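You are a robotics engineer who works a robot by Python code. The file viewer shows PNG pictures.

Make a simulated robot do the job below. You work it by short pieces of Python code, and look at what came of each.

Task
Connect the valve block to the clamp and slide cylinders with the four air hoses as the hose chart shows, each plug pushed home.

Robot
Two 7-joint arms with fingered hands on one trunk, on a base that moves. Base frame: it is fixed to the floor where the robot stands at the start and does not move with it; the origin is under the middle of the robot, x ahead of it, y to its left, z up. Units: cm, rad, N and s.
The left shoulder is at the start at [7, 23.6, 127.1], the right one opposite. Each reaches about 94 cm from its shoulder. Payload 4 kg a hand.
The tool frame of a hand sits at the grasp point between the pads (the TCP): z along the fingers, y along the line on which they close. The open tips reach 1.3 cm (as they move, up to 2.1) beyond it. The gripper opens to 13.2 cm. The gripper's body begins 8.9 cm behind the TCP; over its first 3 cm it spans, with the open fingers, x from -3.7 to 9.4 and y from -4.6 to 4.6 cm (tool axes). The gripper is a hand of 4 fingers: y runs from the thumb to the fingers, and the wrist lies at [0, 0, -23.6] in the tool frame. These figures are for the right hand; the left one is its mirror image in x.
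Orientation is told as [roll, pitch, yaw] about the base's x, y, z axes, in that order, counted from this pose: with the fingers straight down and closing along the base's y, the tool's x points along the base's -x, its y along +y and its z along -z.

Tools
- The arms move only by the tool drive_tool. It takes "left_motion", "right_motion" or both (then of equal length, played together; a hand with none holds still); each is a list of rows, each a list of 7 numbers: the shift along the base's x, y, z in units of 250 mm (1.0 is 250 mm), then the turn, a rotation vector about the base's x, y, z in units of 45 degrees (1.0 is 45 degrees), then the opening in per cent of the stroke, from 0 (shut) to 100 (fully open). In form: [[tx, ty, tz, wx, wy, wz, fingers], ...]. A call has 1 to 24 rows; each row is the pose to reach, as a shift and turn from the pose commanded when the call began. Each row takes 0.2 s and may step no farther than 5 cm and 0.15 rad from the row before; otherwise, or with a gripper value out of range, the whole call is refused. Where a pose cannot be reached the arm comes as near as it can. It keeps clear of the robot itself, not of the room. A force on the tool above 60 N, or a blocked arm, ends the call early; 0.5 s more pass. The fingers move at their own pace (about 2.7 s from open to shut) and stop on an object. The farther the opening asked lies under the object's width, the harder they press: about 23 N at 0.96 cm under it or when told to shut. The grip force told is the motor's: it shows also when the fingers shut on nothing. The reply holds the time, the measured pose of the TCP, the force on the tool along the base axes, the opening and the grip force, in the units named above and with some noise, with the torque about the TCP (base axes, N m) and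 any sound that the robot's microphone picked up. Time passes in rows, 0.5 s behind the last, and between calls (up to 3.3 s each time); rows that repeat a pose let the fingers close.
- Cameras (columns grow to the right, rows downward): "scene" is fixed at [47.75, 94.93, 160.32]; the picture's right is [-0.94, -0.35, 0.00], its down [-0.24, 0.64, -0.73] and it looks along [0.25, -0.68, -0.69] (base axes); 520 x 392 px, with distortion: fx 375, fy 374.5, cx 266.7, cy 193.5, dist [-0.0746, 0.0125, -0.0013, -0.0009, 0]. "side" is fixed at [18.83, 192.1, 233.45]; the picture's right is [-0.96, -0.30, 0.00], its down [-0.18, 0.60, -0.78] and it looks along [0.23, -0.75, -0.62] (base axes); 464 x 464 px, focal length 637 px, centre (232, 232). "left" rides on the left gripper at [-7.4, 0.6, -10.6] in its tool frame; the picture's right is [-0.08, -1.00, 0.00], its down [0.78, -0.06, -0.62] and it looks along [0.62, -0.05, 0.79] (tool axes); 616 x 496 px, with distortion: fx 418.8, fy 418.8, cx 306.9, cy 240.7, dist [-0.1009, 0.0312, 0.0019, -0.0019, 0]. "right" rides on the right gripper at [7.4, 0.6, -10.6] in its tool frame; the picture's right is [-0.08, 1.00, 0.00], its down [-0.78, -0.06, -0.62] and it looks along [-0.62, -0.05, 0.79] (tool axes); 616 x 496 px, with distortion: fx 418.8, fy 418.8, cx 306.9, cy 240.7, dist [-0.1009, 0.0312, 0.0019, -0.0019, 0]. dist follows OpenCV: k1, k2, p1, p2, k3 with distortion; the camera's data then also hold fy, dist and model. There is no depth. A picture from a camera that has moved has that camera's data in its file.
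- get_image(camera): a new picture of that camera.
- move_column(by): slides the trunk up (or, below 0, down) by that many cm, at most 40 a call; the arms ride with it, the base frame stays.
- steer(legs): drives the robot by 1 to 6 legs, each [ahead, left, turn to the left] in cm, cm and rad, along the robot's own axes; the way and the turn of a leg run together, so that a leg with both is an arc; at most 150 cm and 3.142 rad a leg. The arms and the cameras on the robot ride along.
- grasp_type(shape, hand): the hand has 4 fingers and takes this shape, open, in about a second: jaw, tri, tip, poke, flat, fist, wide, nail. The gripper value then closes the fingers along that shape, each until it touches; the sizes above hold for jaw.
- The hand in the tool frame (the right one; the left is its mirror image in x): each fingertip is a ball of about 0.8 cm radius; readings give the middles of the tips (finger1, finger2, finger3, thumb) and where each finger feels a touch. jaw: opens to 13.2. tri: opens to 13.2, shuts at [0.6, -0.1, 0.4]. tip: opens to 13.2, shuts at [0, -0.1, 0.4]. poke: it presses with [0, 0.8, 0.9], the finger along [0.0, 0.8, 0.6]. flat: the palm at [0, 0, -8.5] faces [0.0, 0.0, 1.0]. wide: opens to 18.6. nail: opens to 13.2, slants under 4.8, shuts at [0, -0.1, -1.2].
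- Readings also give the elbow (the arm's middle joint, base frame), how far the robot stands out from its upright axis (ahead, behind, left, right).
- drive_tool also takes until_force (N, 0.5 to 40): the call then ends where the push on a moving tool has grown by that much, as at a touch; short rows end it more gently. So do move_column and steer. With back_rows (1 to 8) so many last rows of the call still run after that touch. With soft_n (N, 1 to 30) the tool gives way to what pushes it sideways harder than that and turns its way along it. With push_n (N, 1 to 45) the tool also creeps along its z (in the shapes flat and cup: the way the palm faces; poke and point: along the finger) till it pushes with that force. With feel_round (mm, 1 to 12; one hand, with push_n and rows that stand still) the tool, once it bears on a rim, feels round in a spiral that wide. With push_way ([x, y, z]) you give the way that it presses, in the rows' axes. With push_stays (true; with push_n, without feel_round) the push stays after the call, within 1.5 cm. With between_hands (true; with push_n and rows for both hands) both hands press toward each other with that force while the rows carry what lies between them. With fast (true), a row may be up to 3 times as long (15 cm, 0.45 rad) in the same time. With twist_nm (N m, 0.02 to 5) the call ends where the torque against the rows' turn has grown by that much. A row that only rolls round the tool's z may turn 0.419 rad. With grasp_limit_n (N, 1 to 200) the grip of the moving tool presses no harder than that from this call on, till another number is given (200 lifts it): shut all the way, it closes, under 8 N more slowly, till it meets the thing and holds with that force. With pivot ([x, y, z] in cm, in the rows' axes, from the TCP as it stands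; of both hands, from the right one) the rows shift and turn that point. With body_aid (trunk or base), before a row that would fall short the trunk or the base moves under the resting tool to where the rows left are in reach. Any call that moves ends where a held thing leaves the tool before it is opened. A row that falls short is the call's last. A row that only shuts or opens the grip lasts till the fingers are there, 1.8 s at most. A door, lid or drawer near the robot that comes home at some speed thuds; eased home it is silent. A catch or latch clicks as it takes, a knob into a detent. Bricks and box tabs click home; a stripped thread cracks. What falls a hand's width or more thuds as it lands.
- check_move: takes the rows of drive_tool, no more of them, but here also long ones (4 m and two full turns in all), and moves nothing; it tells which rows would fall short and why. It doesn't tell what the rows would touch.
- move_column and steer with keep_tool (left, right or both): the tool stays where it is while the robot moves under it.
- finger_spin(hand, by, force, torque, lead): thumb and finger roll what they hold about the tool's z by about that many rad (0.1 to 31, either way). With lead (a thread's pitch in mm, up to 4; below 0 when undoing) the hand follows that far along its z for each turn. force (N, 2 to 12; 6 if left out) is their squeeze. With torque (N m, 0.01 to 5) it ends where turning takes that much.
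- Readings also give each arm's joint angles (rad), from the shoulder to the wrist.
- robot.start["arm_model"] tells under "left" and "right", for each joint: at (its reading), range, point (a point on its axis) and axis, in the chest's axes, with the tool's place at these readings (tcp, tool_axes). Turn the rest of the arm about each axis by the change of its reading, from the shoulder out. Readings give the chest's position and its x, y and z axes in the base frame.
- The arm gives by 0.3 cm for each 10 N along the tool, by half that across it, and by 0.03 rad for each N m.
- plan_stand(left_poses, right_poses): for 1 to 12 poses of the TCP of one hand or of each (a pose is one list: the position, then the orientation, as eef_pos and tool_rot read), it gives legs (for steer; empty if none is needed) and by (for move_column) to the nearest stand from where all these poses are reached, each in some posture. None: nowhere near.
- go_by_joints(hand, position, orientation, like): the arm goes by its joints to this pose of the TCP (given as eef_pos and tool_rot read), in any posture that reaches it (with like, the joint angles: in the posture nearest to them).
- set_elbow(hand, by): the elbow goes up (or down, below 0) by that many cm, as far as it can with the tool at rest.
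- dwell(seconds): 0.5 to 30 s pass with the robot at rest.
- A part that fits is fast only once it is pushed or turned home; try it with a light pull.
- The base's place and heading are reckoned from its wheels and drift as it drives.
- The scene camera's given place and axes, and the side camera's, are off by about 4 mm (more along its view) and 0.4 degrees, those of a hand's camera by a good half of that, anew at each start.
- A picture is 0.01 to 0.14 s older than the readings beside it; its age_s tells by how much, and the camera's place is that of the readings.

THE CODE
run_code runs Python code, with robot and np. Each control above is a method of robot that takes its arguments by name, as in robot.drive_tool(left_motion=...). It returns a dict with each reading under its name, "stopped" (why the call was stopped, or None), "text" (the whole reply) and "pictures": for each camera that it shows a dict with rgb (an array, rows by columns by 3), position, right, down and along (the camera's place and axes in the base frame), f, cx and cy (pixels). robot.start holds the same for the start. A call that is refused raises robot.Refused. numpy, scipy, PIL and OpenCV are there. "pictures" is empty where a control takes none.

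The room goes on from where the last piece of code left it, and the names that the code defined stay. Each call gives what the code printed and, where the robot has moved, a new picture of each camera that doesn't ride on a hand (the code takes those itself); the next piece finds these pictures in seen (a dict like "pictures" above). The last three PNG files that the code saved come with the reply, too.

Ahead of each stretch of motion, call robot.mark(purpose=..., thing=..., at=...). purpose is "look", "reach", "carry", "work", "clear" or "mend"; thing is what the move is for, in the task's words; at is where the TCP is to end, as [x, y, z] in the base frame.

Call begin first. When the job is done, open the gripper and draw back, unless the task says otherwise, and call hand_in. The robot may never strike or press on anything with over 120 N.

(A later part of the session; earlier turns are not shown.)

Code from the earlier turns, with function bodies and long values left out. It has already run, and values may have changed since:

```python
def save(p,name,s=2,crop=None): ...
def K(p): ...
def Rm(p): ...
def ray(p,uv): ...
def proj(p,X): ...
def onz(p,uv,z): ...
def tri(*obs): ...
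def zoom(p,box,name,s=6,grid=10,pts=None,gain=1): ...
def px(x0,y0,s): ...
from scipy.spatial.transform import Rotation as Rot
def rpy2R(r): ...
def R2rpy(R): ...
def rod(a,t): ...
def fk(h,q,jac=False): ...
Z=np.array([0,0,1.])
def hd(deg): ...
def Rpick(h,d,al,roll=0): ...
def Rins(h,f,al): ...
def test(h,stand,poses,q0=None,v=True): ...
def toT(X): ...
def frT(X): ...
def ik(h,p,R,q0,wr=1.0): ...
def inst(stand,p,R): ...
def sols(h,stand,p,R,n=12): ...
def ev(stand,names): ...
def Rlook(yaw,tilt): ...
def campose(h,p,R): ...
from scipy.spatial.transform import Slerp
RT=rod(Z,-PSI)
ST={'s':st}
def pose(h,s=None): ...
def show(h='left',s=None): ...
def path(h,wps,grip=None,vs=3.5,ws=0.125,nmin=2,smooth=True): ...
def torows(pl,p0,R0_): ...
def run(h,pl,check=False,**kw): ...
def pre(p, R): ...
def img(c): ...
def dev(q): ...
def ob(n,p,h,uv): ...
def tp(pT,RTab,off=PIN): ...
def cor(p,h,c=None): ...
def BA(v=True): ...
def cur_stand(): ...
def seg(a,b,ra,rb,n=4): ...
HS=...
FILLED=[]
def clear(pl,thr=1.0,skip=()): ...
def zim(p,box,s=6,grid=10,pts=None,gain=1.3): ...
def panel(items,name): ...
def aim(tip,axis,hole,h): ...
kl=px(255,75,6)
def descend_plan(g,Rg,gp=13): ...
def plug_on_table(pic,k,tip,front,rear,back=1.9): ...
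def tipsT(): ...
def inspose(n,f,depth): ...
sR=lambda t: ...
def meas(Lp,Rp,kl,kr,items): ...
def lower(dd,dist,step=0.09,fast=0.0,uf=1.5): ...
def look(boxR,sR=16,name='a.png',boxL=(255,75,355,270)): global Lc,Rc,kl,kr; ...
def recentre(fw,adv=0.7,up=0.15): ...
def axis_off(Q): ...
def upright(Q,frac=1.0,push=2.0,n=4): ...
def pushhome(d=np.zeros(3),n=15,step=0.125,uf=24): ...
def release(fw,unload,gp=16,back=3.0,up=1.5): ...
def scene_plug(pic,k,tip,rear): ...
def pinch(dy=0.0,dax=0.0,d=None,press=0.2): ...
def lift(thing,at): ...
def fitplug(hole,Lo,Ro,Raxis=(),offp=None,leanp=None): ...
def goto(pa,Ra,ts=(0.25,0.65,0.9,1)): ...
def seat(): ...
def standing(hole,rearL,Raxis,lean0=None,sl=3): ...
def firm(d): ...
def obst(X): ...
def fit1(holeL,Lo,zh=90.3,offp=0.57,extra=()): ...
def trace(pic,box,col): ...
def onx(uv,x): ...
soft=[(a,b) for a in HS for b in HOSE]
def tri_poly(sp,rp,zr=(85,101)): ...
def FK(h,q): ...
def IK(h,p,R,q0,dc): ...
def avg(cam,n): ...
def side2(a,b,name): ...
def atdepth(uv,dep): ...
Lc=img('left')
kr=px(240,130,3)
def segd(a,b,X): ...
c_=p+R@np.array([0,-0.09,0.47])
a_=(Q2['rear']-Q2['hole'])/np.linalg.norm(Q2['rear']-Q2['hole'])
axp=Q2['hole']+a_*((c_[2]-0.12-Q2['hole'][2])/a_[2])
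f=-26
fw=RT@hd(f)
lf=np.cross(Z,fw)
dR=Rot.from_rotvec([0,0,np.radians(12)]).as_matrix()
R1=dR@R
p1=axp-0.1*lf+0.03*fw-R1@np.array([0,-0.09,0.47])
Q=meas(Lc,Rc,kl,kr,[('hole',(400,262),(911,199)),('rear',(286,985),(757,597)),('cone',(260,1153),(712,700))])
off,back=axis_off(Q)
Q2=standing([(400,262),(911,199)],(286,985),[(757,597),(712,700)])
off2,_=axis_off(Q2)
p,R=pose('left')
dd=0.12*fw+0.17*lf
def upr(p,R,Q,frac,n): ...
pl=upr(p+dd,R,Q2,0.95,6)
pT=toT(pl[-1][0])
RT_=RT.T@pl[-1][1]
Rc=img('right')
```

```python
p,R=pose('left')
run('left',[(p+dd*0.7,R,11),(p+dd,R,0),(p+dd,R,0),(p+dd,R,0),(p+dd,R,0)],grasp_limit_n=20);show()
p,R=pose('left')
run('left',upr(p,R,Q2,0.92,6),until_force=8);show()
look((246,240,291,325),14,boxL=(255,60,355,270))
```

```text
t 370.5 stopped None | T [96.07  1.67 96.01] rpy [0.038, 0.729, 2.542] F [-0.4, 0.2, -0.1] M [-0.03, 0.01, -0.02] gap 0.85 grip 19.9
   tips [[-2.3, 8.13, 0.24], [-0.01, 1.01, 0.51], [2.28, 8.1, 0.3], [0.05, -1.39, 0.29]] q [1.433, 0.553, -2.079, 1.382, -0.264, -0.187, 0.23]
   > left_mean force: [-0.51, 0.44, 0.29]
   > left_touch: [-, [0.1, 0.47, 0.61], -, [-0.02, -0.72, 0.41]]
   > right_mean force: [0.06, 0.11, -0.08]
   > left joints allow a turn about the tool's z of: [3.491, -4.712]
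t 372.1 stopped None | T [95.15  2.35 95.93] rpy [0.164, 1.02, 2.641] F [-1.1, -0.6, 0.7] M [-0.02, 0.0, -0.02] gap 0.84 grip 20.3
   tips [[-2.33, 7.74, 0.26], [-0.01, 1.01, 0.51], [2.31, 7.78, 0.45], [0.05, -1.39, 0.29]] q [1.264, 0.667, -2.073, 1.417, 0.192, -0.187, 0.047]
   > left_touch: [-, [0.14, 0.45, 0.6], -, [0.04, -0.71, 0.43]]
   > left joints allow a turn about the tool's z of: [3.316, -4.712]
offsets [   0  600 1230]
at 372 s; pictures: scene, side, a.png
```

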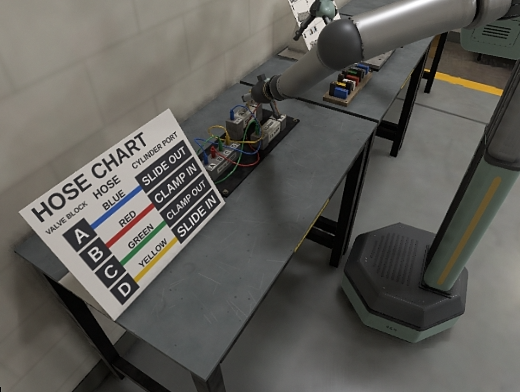

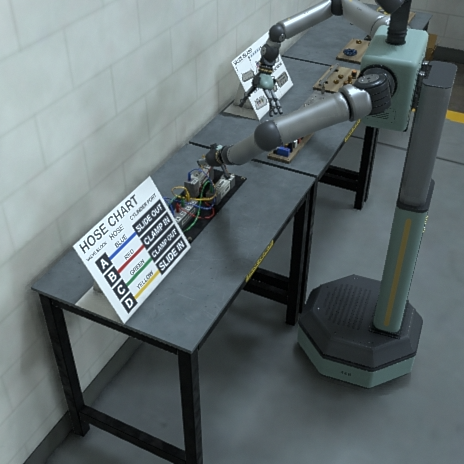

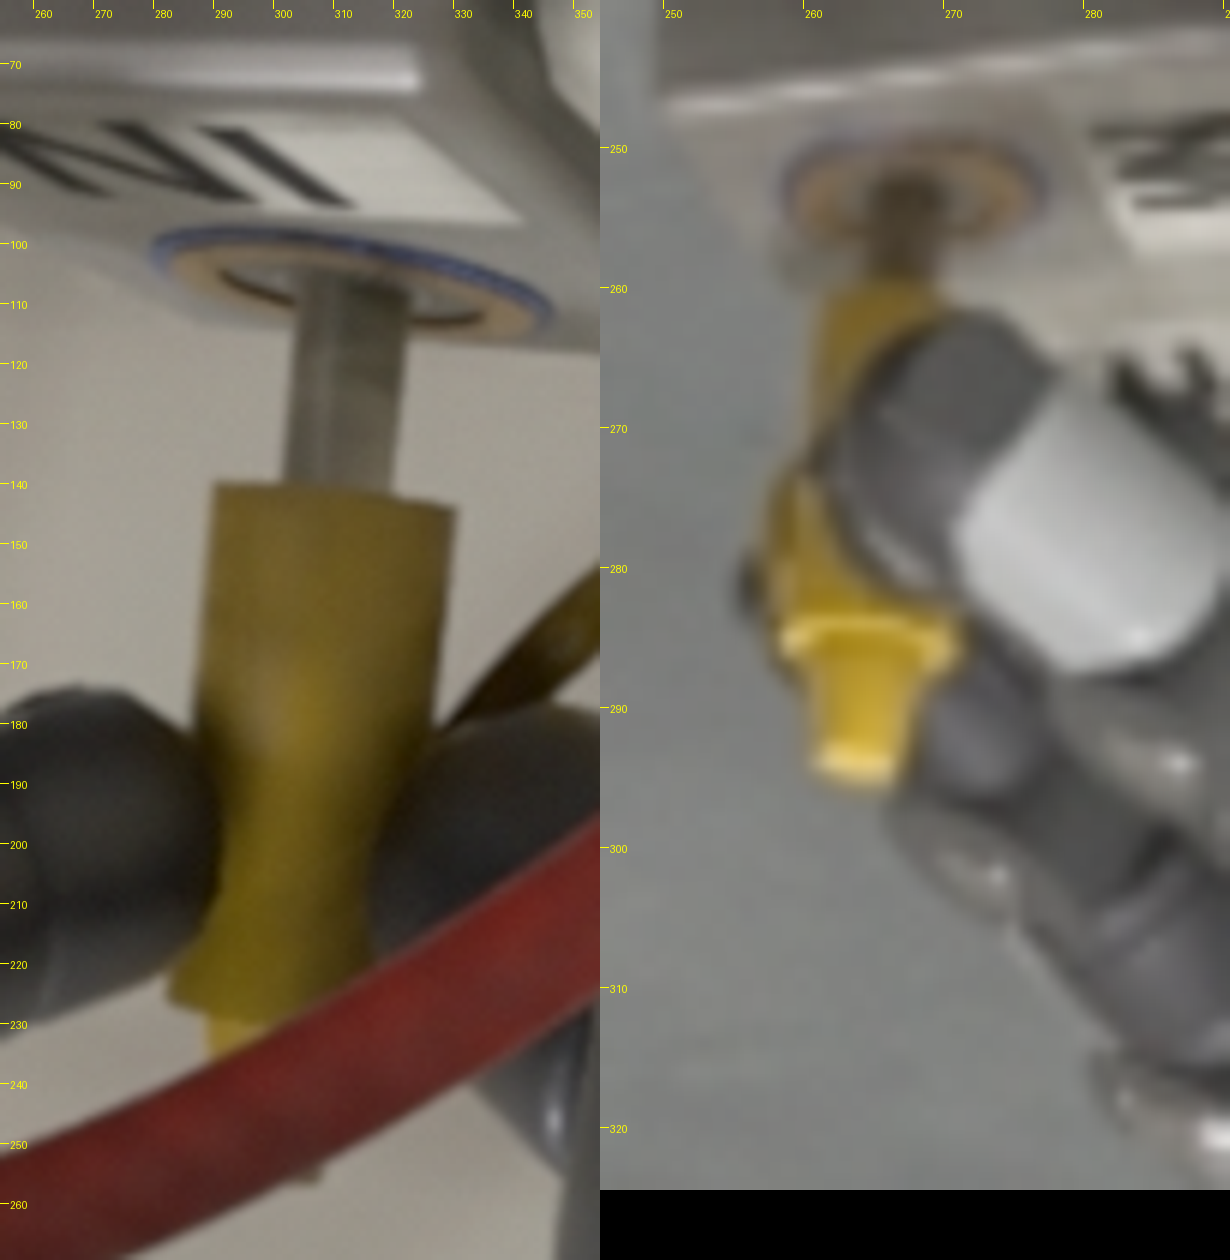

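```python
Q=standing([(351,287),(911,199)],(284,1012),[(902,272),(868,643),(853,765)]);off,back=axis_off(Q)
p,R=pose('left');back[2]=0;print(toT(back))
pl=upr(p,R,Q,0.4,2);p1,R1,_=pl[-1];rad=RT@hd(0)
pl+=[(p1+(0.45*back-0.2*rad)*min(1,i/5)-[0,0,0.14*i],R1,0) for i in range(1,16)]
clear([(pl[-1][0]+[0,0,1.1],R1,0)],1.2,skip=soft+[(a,'yellowhose') for a in HS])
run('left',pl,until_force=25);show();print('went',toT(pose('left')[0]-p))
look((246,240,291,325),14,boxL=(255,60,355,270))
```

```text
hole [95.53  1.97 93.01] [array([0.3, 0.8]), array([ 0.1, -0.2])] len 3.69 fwd lean 4.0 res [-0.  -0.   0.3 -0.3  0.2]
lean [5.03 1.22] to axis [ 0.27 -0.06 -0.02] fwd 0.26 pinch height 2.66
[-0.23 -0.06  0.  ]
clearance< 1.2 {('finger', 'slide'): (0.99, 0), ('thumb', 'slide'): (0.79, 0), ('cam', 'clamp'): (1.14, 0)}
t 375.7 stopped None | T [95.04  2.14 94.94] rpy [0.133, 1.058, 2.619] F [-1.1, 3.4, 18.7] M [0.04, 0.15, 0.0] gap 0.89 grip 19.6
   tips [[-2.33, 7.74, 0.26], [-0.01, 1.01, 0.51], [2.31, 7.78, 0.45], [-0.05, -1.27, 0.28]] q [1.225, 0.641, -2.096, 1.372, 0.274, -0.19, 0.021]
   > left_touch: [-, [0.11, 0.5, 0.54], -, [0.04, -0.63, 0.37]]
   > left joints allow a turn about the tool's z of: [3.316, -4.712]
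   > heard: snap
went [-0.11 -0.21 -0.99]
offsets [   0  600 1230]
at 376 s; pictures: scene, side, a.png
```

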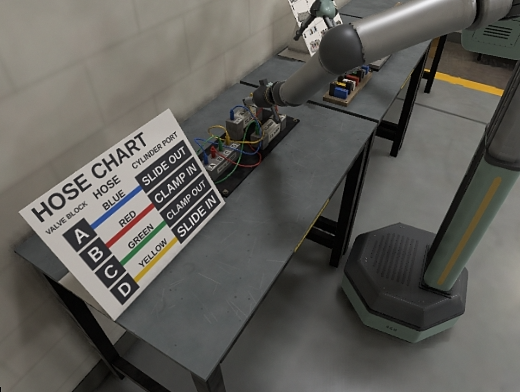

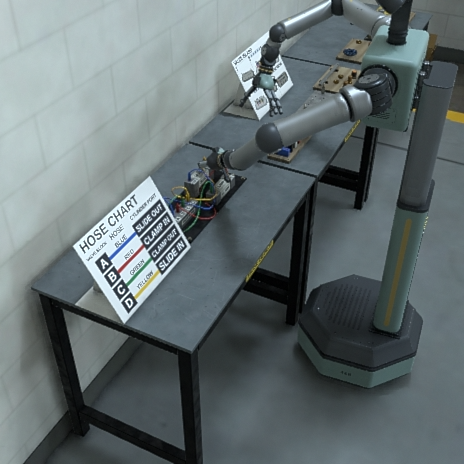

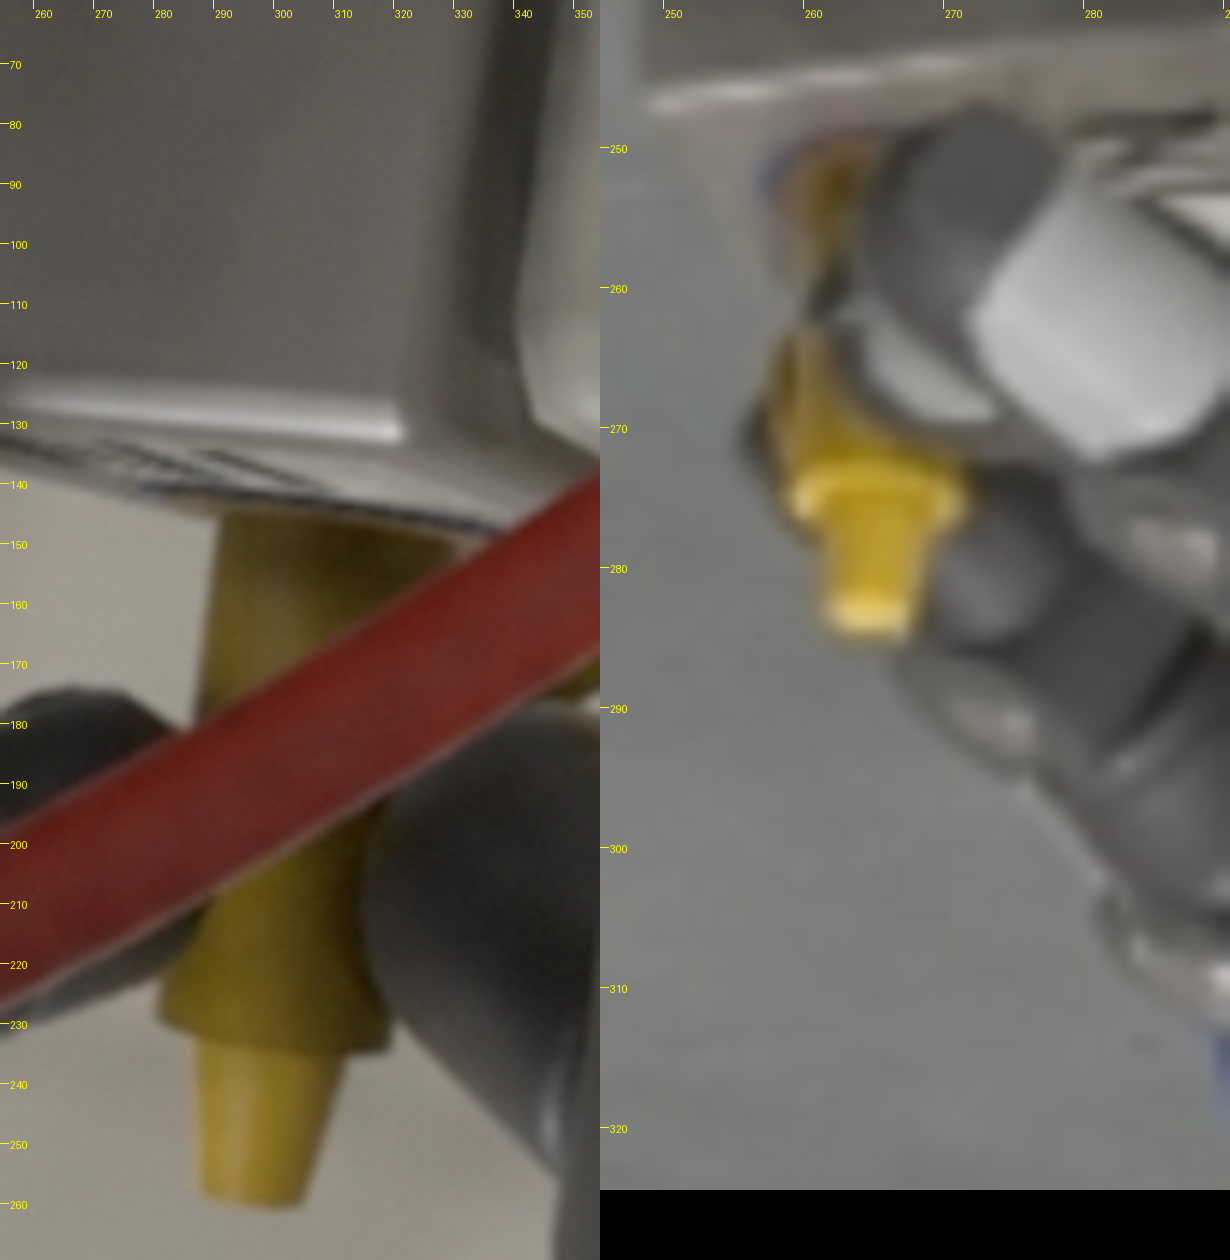

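```python
FILLED.append('SI')
p,R=pose('left');pend=frT([70,15,106]);Rend=RT@Rins('left',hd(3),66)
robot.mark(purpose='clear',thing='yellow plug pushed home in SLIDE IN',at=pend.tolist())
q=p+[0,0,1.0]
run('left',[(p+[0,0,0.6],R,0),(q,R,0),(q,R,16)]+[(q,R,16)]*3)
if ST['s']['left_finger_gap']<1.5: run('left',[(pose('left')[0],pose('left')[1],16)]*2)
p,R=pose('left');sl=Slerp([0,1],Rot.from_matrix([R,Rend]))
pl=[(p-b*fw+[0,0,z],sR(t),16) for b,z,t in ((0.3,0.4,0),(1.0,1.4,0.03),(1.8,3.0,0.08),(2.6,5.0,0.15),(3.6,7.2,0.24))]
clear(pl,1.0,skip=soft+[(a,'yellowhose') for a in HS]+[(a,'plugSI') for a in HS])
run('left',pl,until_force=8);show()
Lc=img('left');zim(Lc,(0,0,616,496),2,grid=50).save('a.png')
Rc=img('right');zim(Rc,(230,170,450,390),5).save('b.png')
```

```text
clearance< 1.0 {}
t 381.6 stopped None | T [ 91.86   3.71 101.96] rpy [0.126, 0.894, 2.725] F [1.3, 0.4, 0.2] M [0.01, 0.01, -0.03] gap 2.13 grip 0.1
   tips [[-2.34, 10.05, -1.02], [0.08, 1.94, 0.48], [2.35, 10.36, -1.18], [0.04, -2.0, 0.34]] q [1.44, 0.799, -2.042, 1.728, -0.106, -0.414, 0.202]
   > left joints allow a turn about the tool's z of: [3.491, -4.363]
at 382 s; pictures: scene, side, a.png, b.png
```

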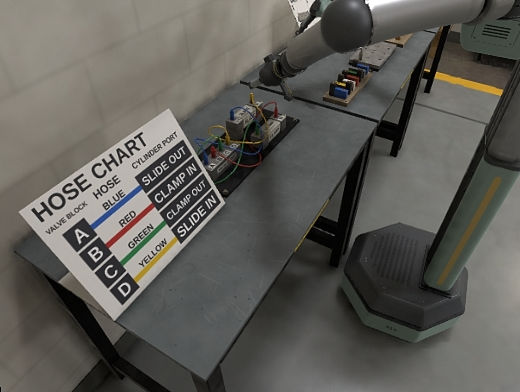

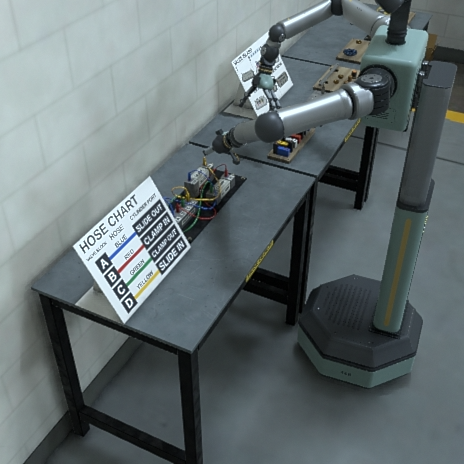

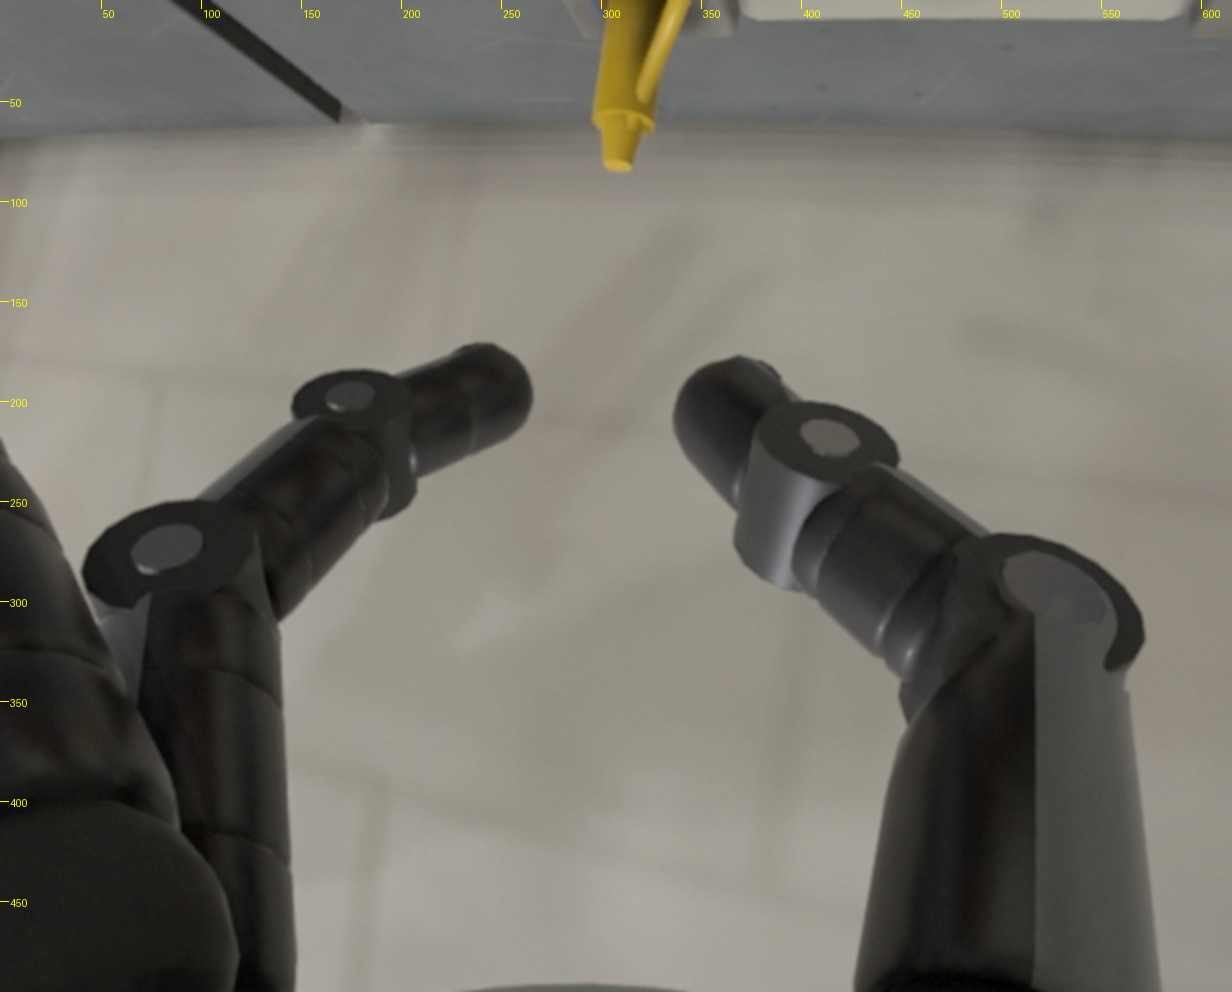

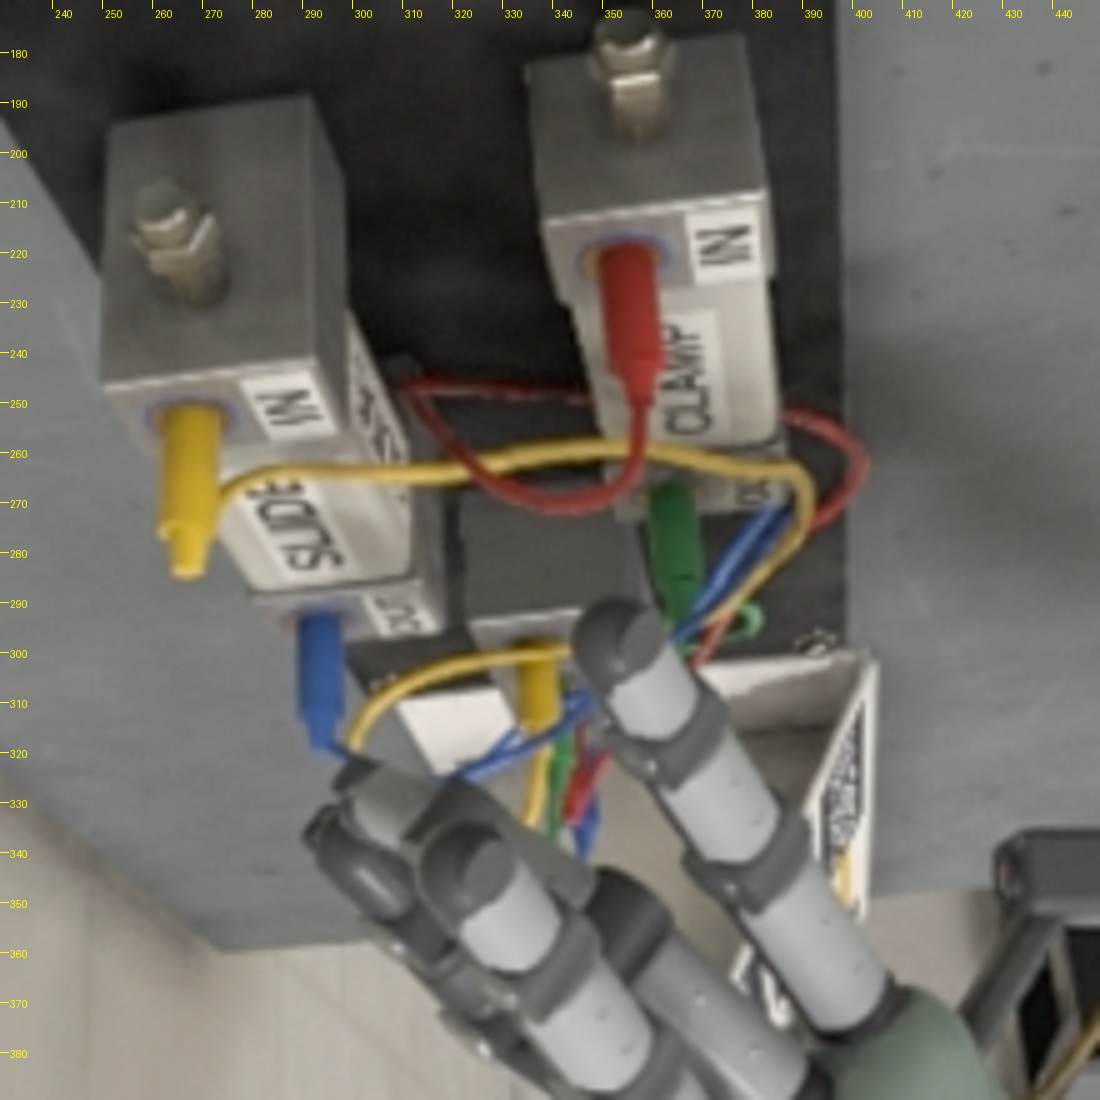

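```python
pend=frT([71,18,102]);Rend=RT@Rins('left',hd(0),60)
p,R=pose('left');sl=Slerp([0,1],Rot.from_matrix([R,Rend]))
robot.mark(purpose='clear',thing='hoses all connected',at=pend.tolist())
pl=path('left',[(frT([84,9,104.5]),sR(0.4)),(pend,Rend)],grip=100,vs=2.8,ws=0.1)
clear(pl,2.5)
run('left',pl);show()
if ST['s']['left_finger_gap']<12.5:
    ST['s']=robot.dwell(seconds=0.8);print(ST['s']['left_finger_gap'])
Lc=avg('left',3);zim(Lc,(0,0,616,496),2,grid=50).save('a.png')
Rc=avg('right',3);zim(Rc,(240,200,420,370),6).save('b.png')
S=avg('scene',3);zim(S,(180,80,310,200),8).save('c.png')
```

```text
clearance< 2.5 {}
t 384.8 stopped None | T [ 70.72  18.06 101.86] rpy [-0.002, 0.523, 2.971] F [-0.2, 0.9, 0.1] M [0.0, 0.02, 0.01] gap 13.21 grip 0.0
   tips [[-2.34, 10.15, -1.12], [-0.04, 7.45, 0.49], [2.35, 10.36, -1.18], [0.02, -7.66, 0.26]] q [1.672, 1.25, -2.136, 2.26, -0.752, -0.634, 0.651]
   > left joints allow a turn about the tool's z of: [3.665, -2.269]
at 385 s; pictures: scene, side, a.png, b.png, c.png
```

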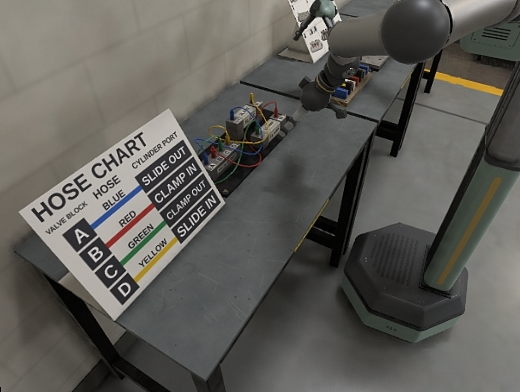

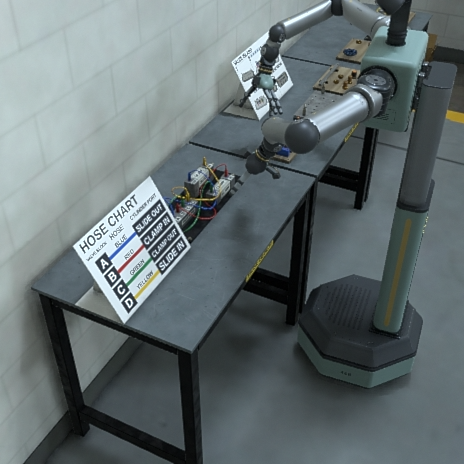

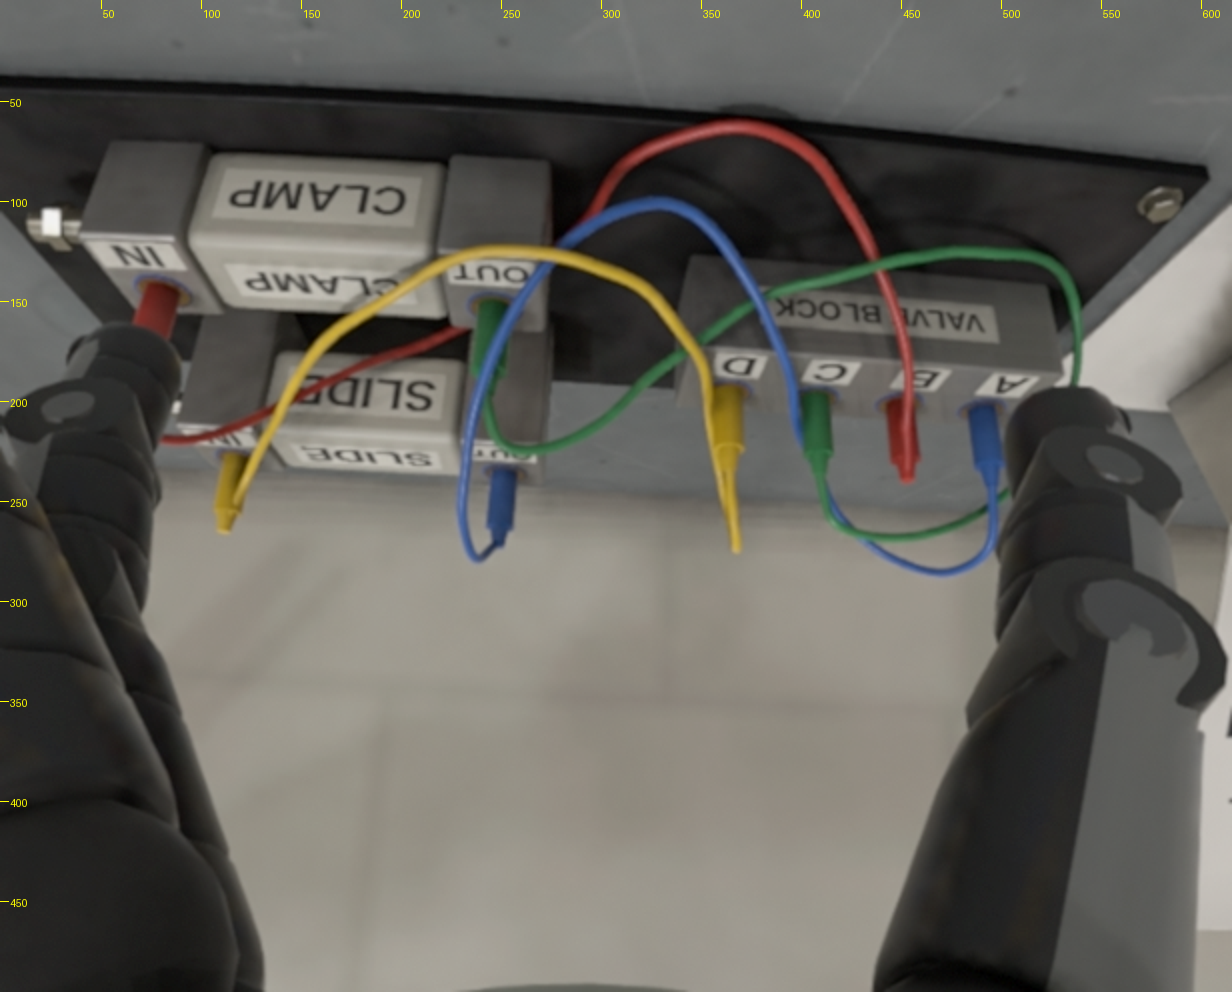

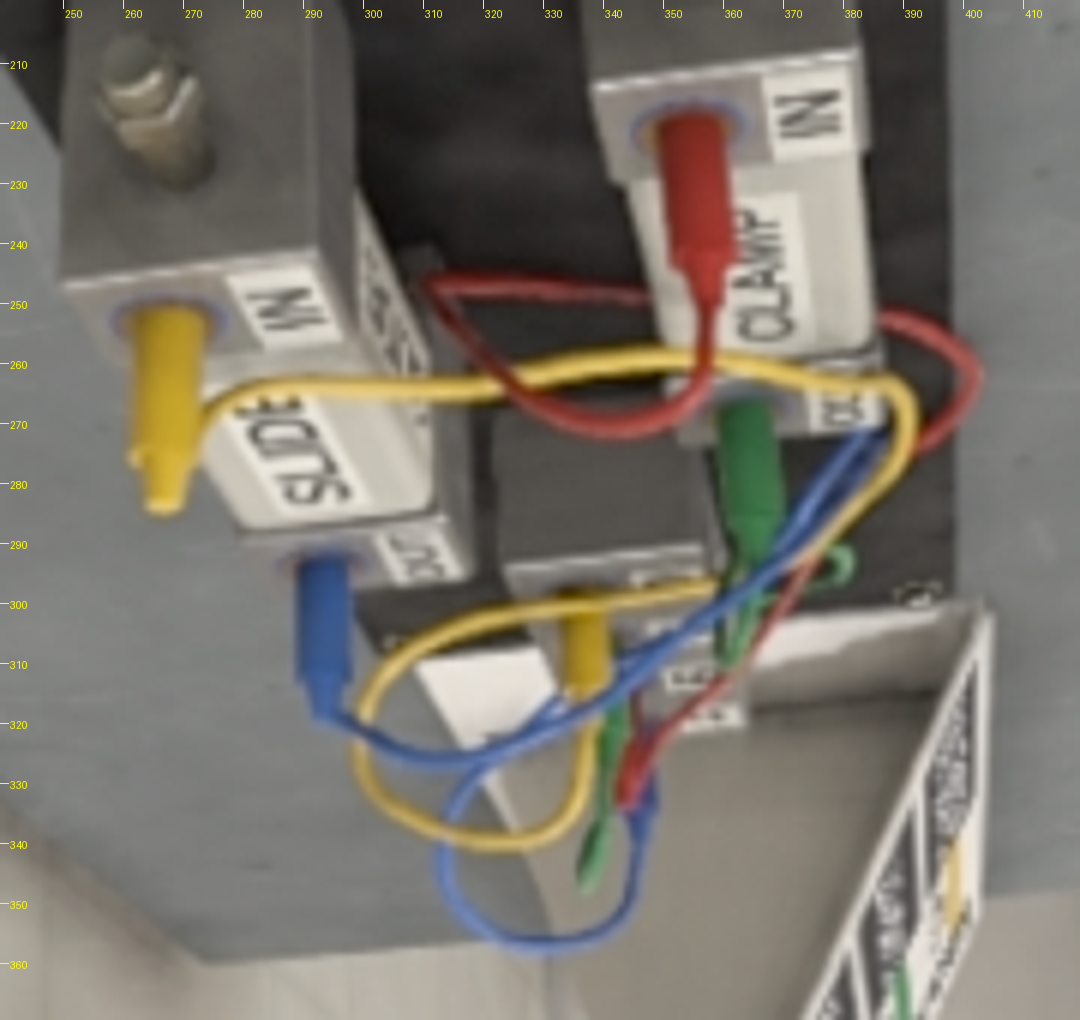

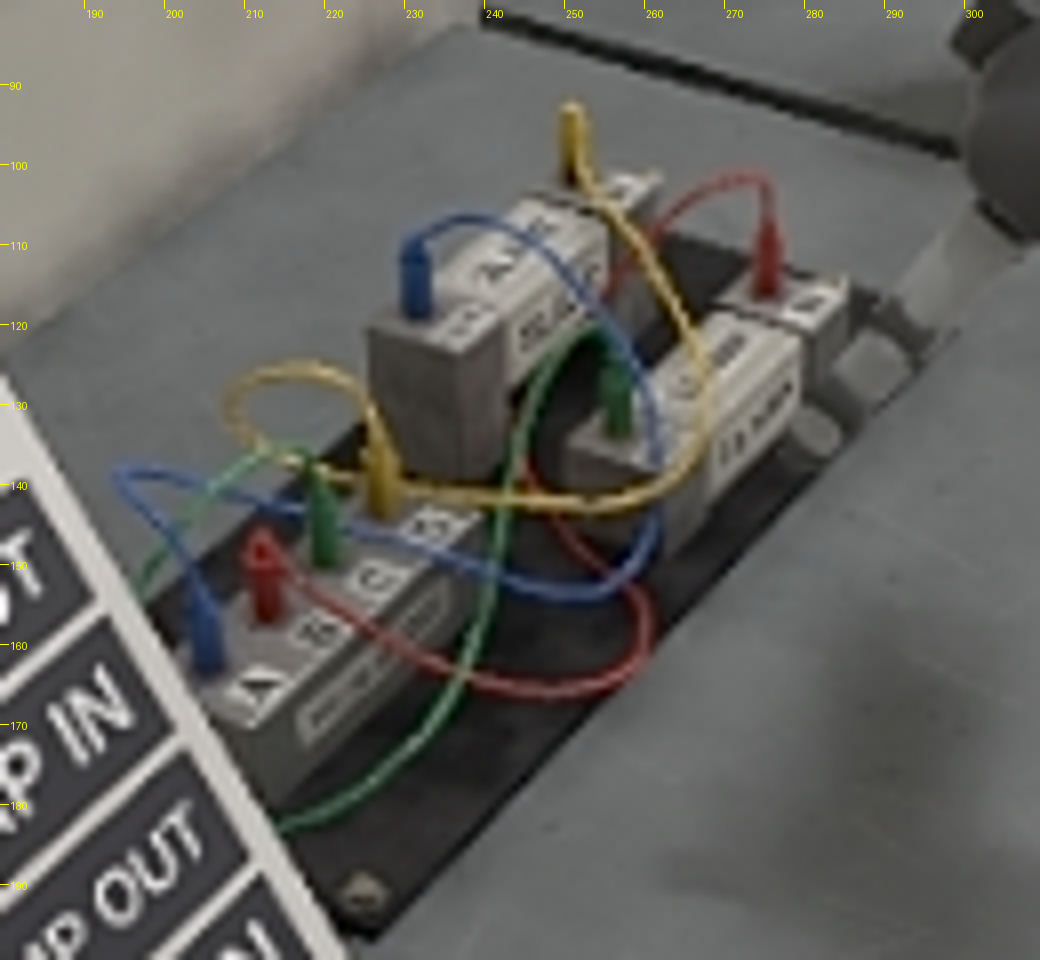

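```python
zim(Lc,(335,160,520,260),6,grid=0).rotate(180).save('a.png')
zim(Lc,(55,115,285,285),5,grid=0).rotate(180).save('b.png')
zim(S,(10,100,235,330),4,grid=0).save('c.png')
show('right')
```

```text
t 384.8 stopped None | T [ 86.01 -25.99 107.04] rpy [0.001, -0.402, 1.281] F [0.0, 0.2, -1.0] M [-0.03, -0.01, 0.0] gap 13.19 grip 0.2
   tips [[2.31, 10.33, -1.37], [-0.01, 7.4, 0.45], [-2.29, 10.16, -1.26], [-0.03, -7.56, 0.37]] q [1.766, 0.726, -2.028, 1.644, -0.853, 0.281, -0.365]
   > left joints allow a turn about the tool's z of: [3.665, -2.269]
at 385 s; pictures: a.png, b.png, c.png
```

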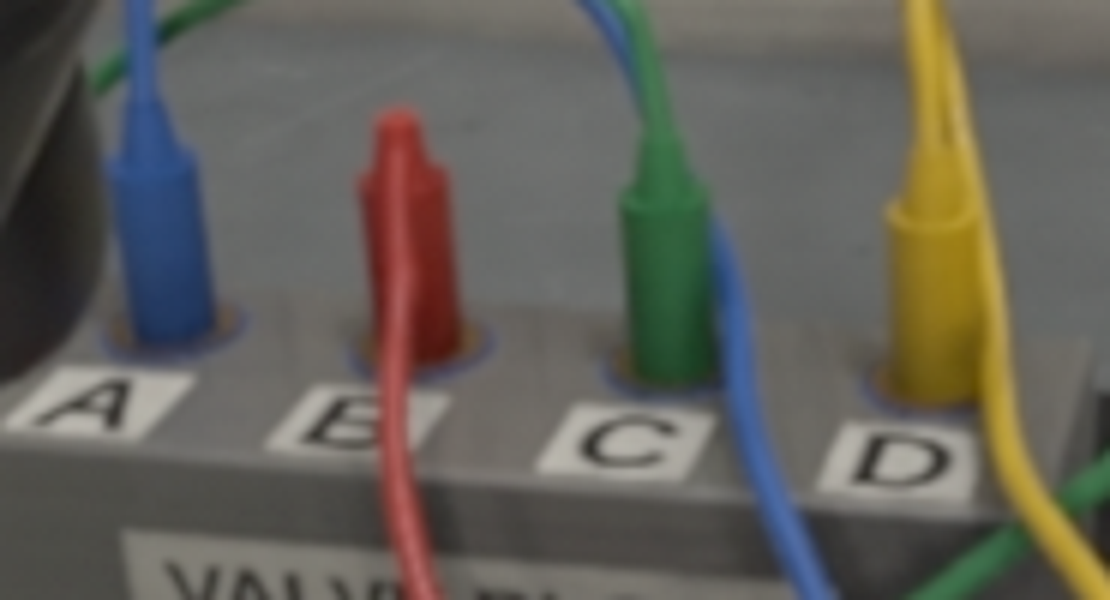

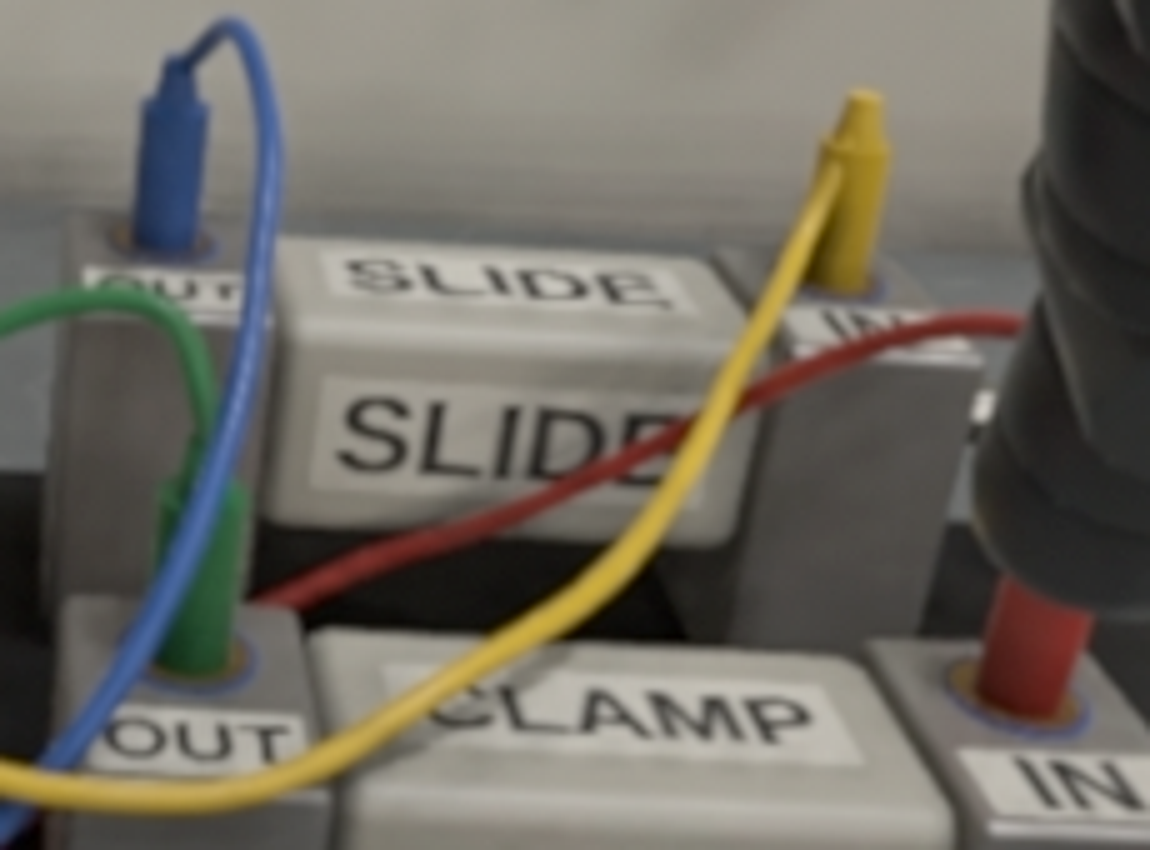

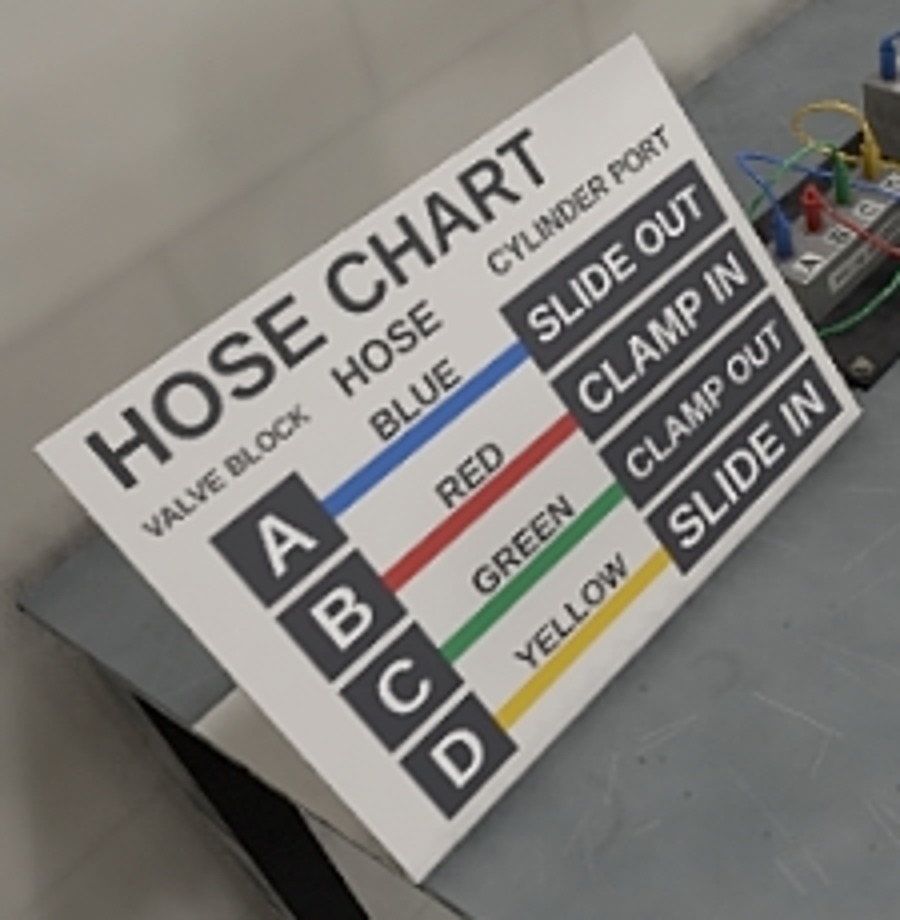

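Request:
hand_in()

```text
Handed in.
```

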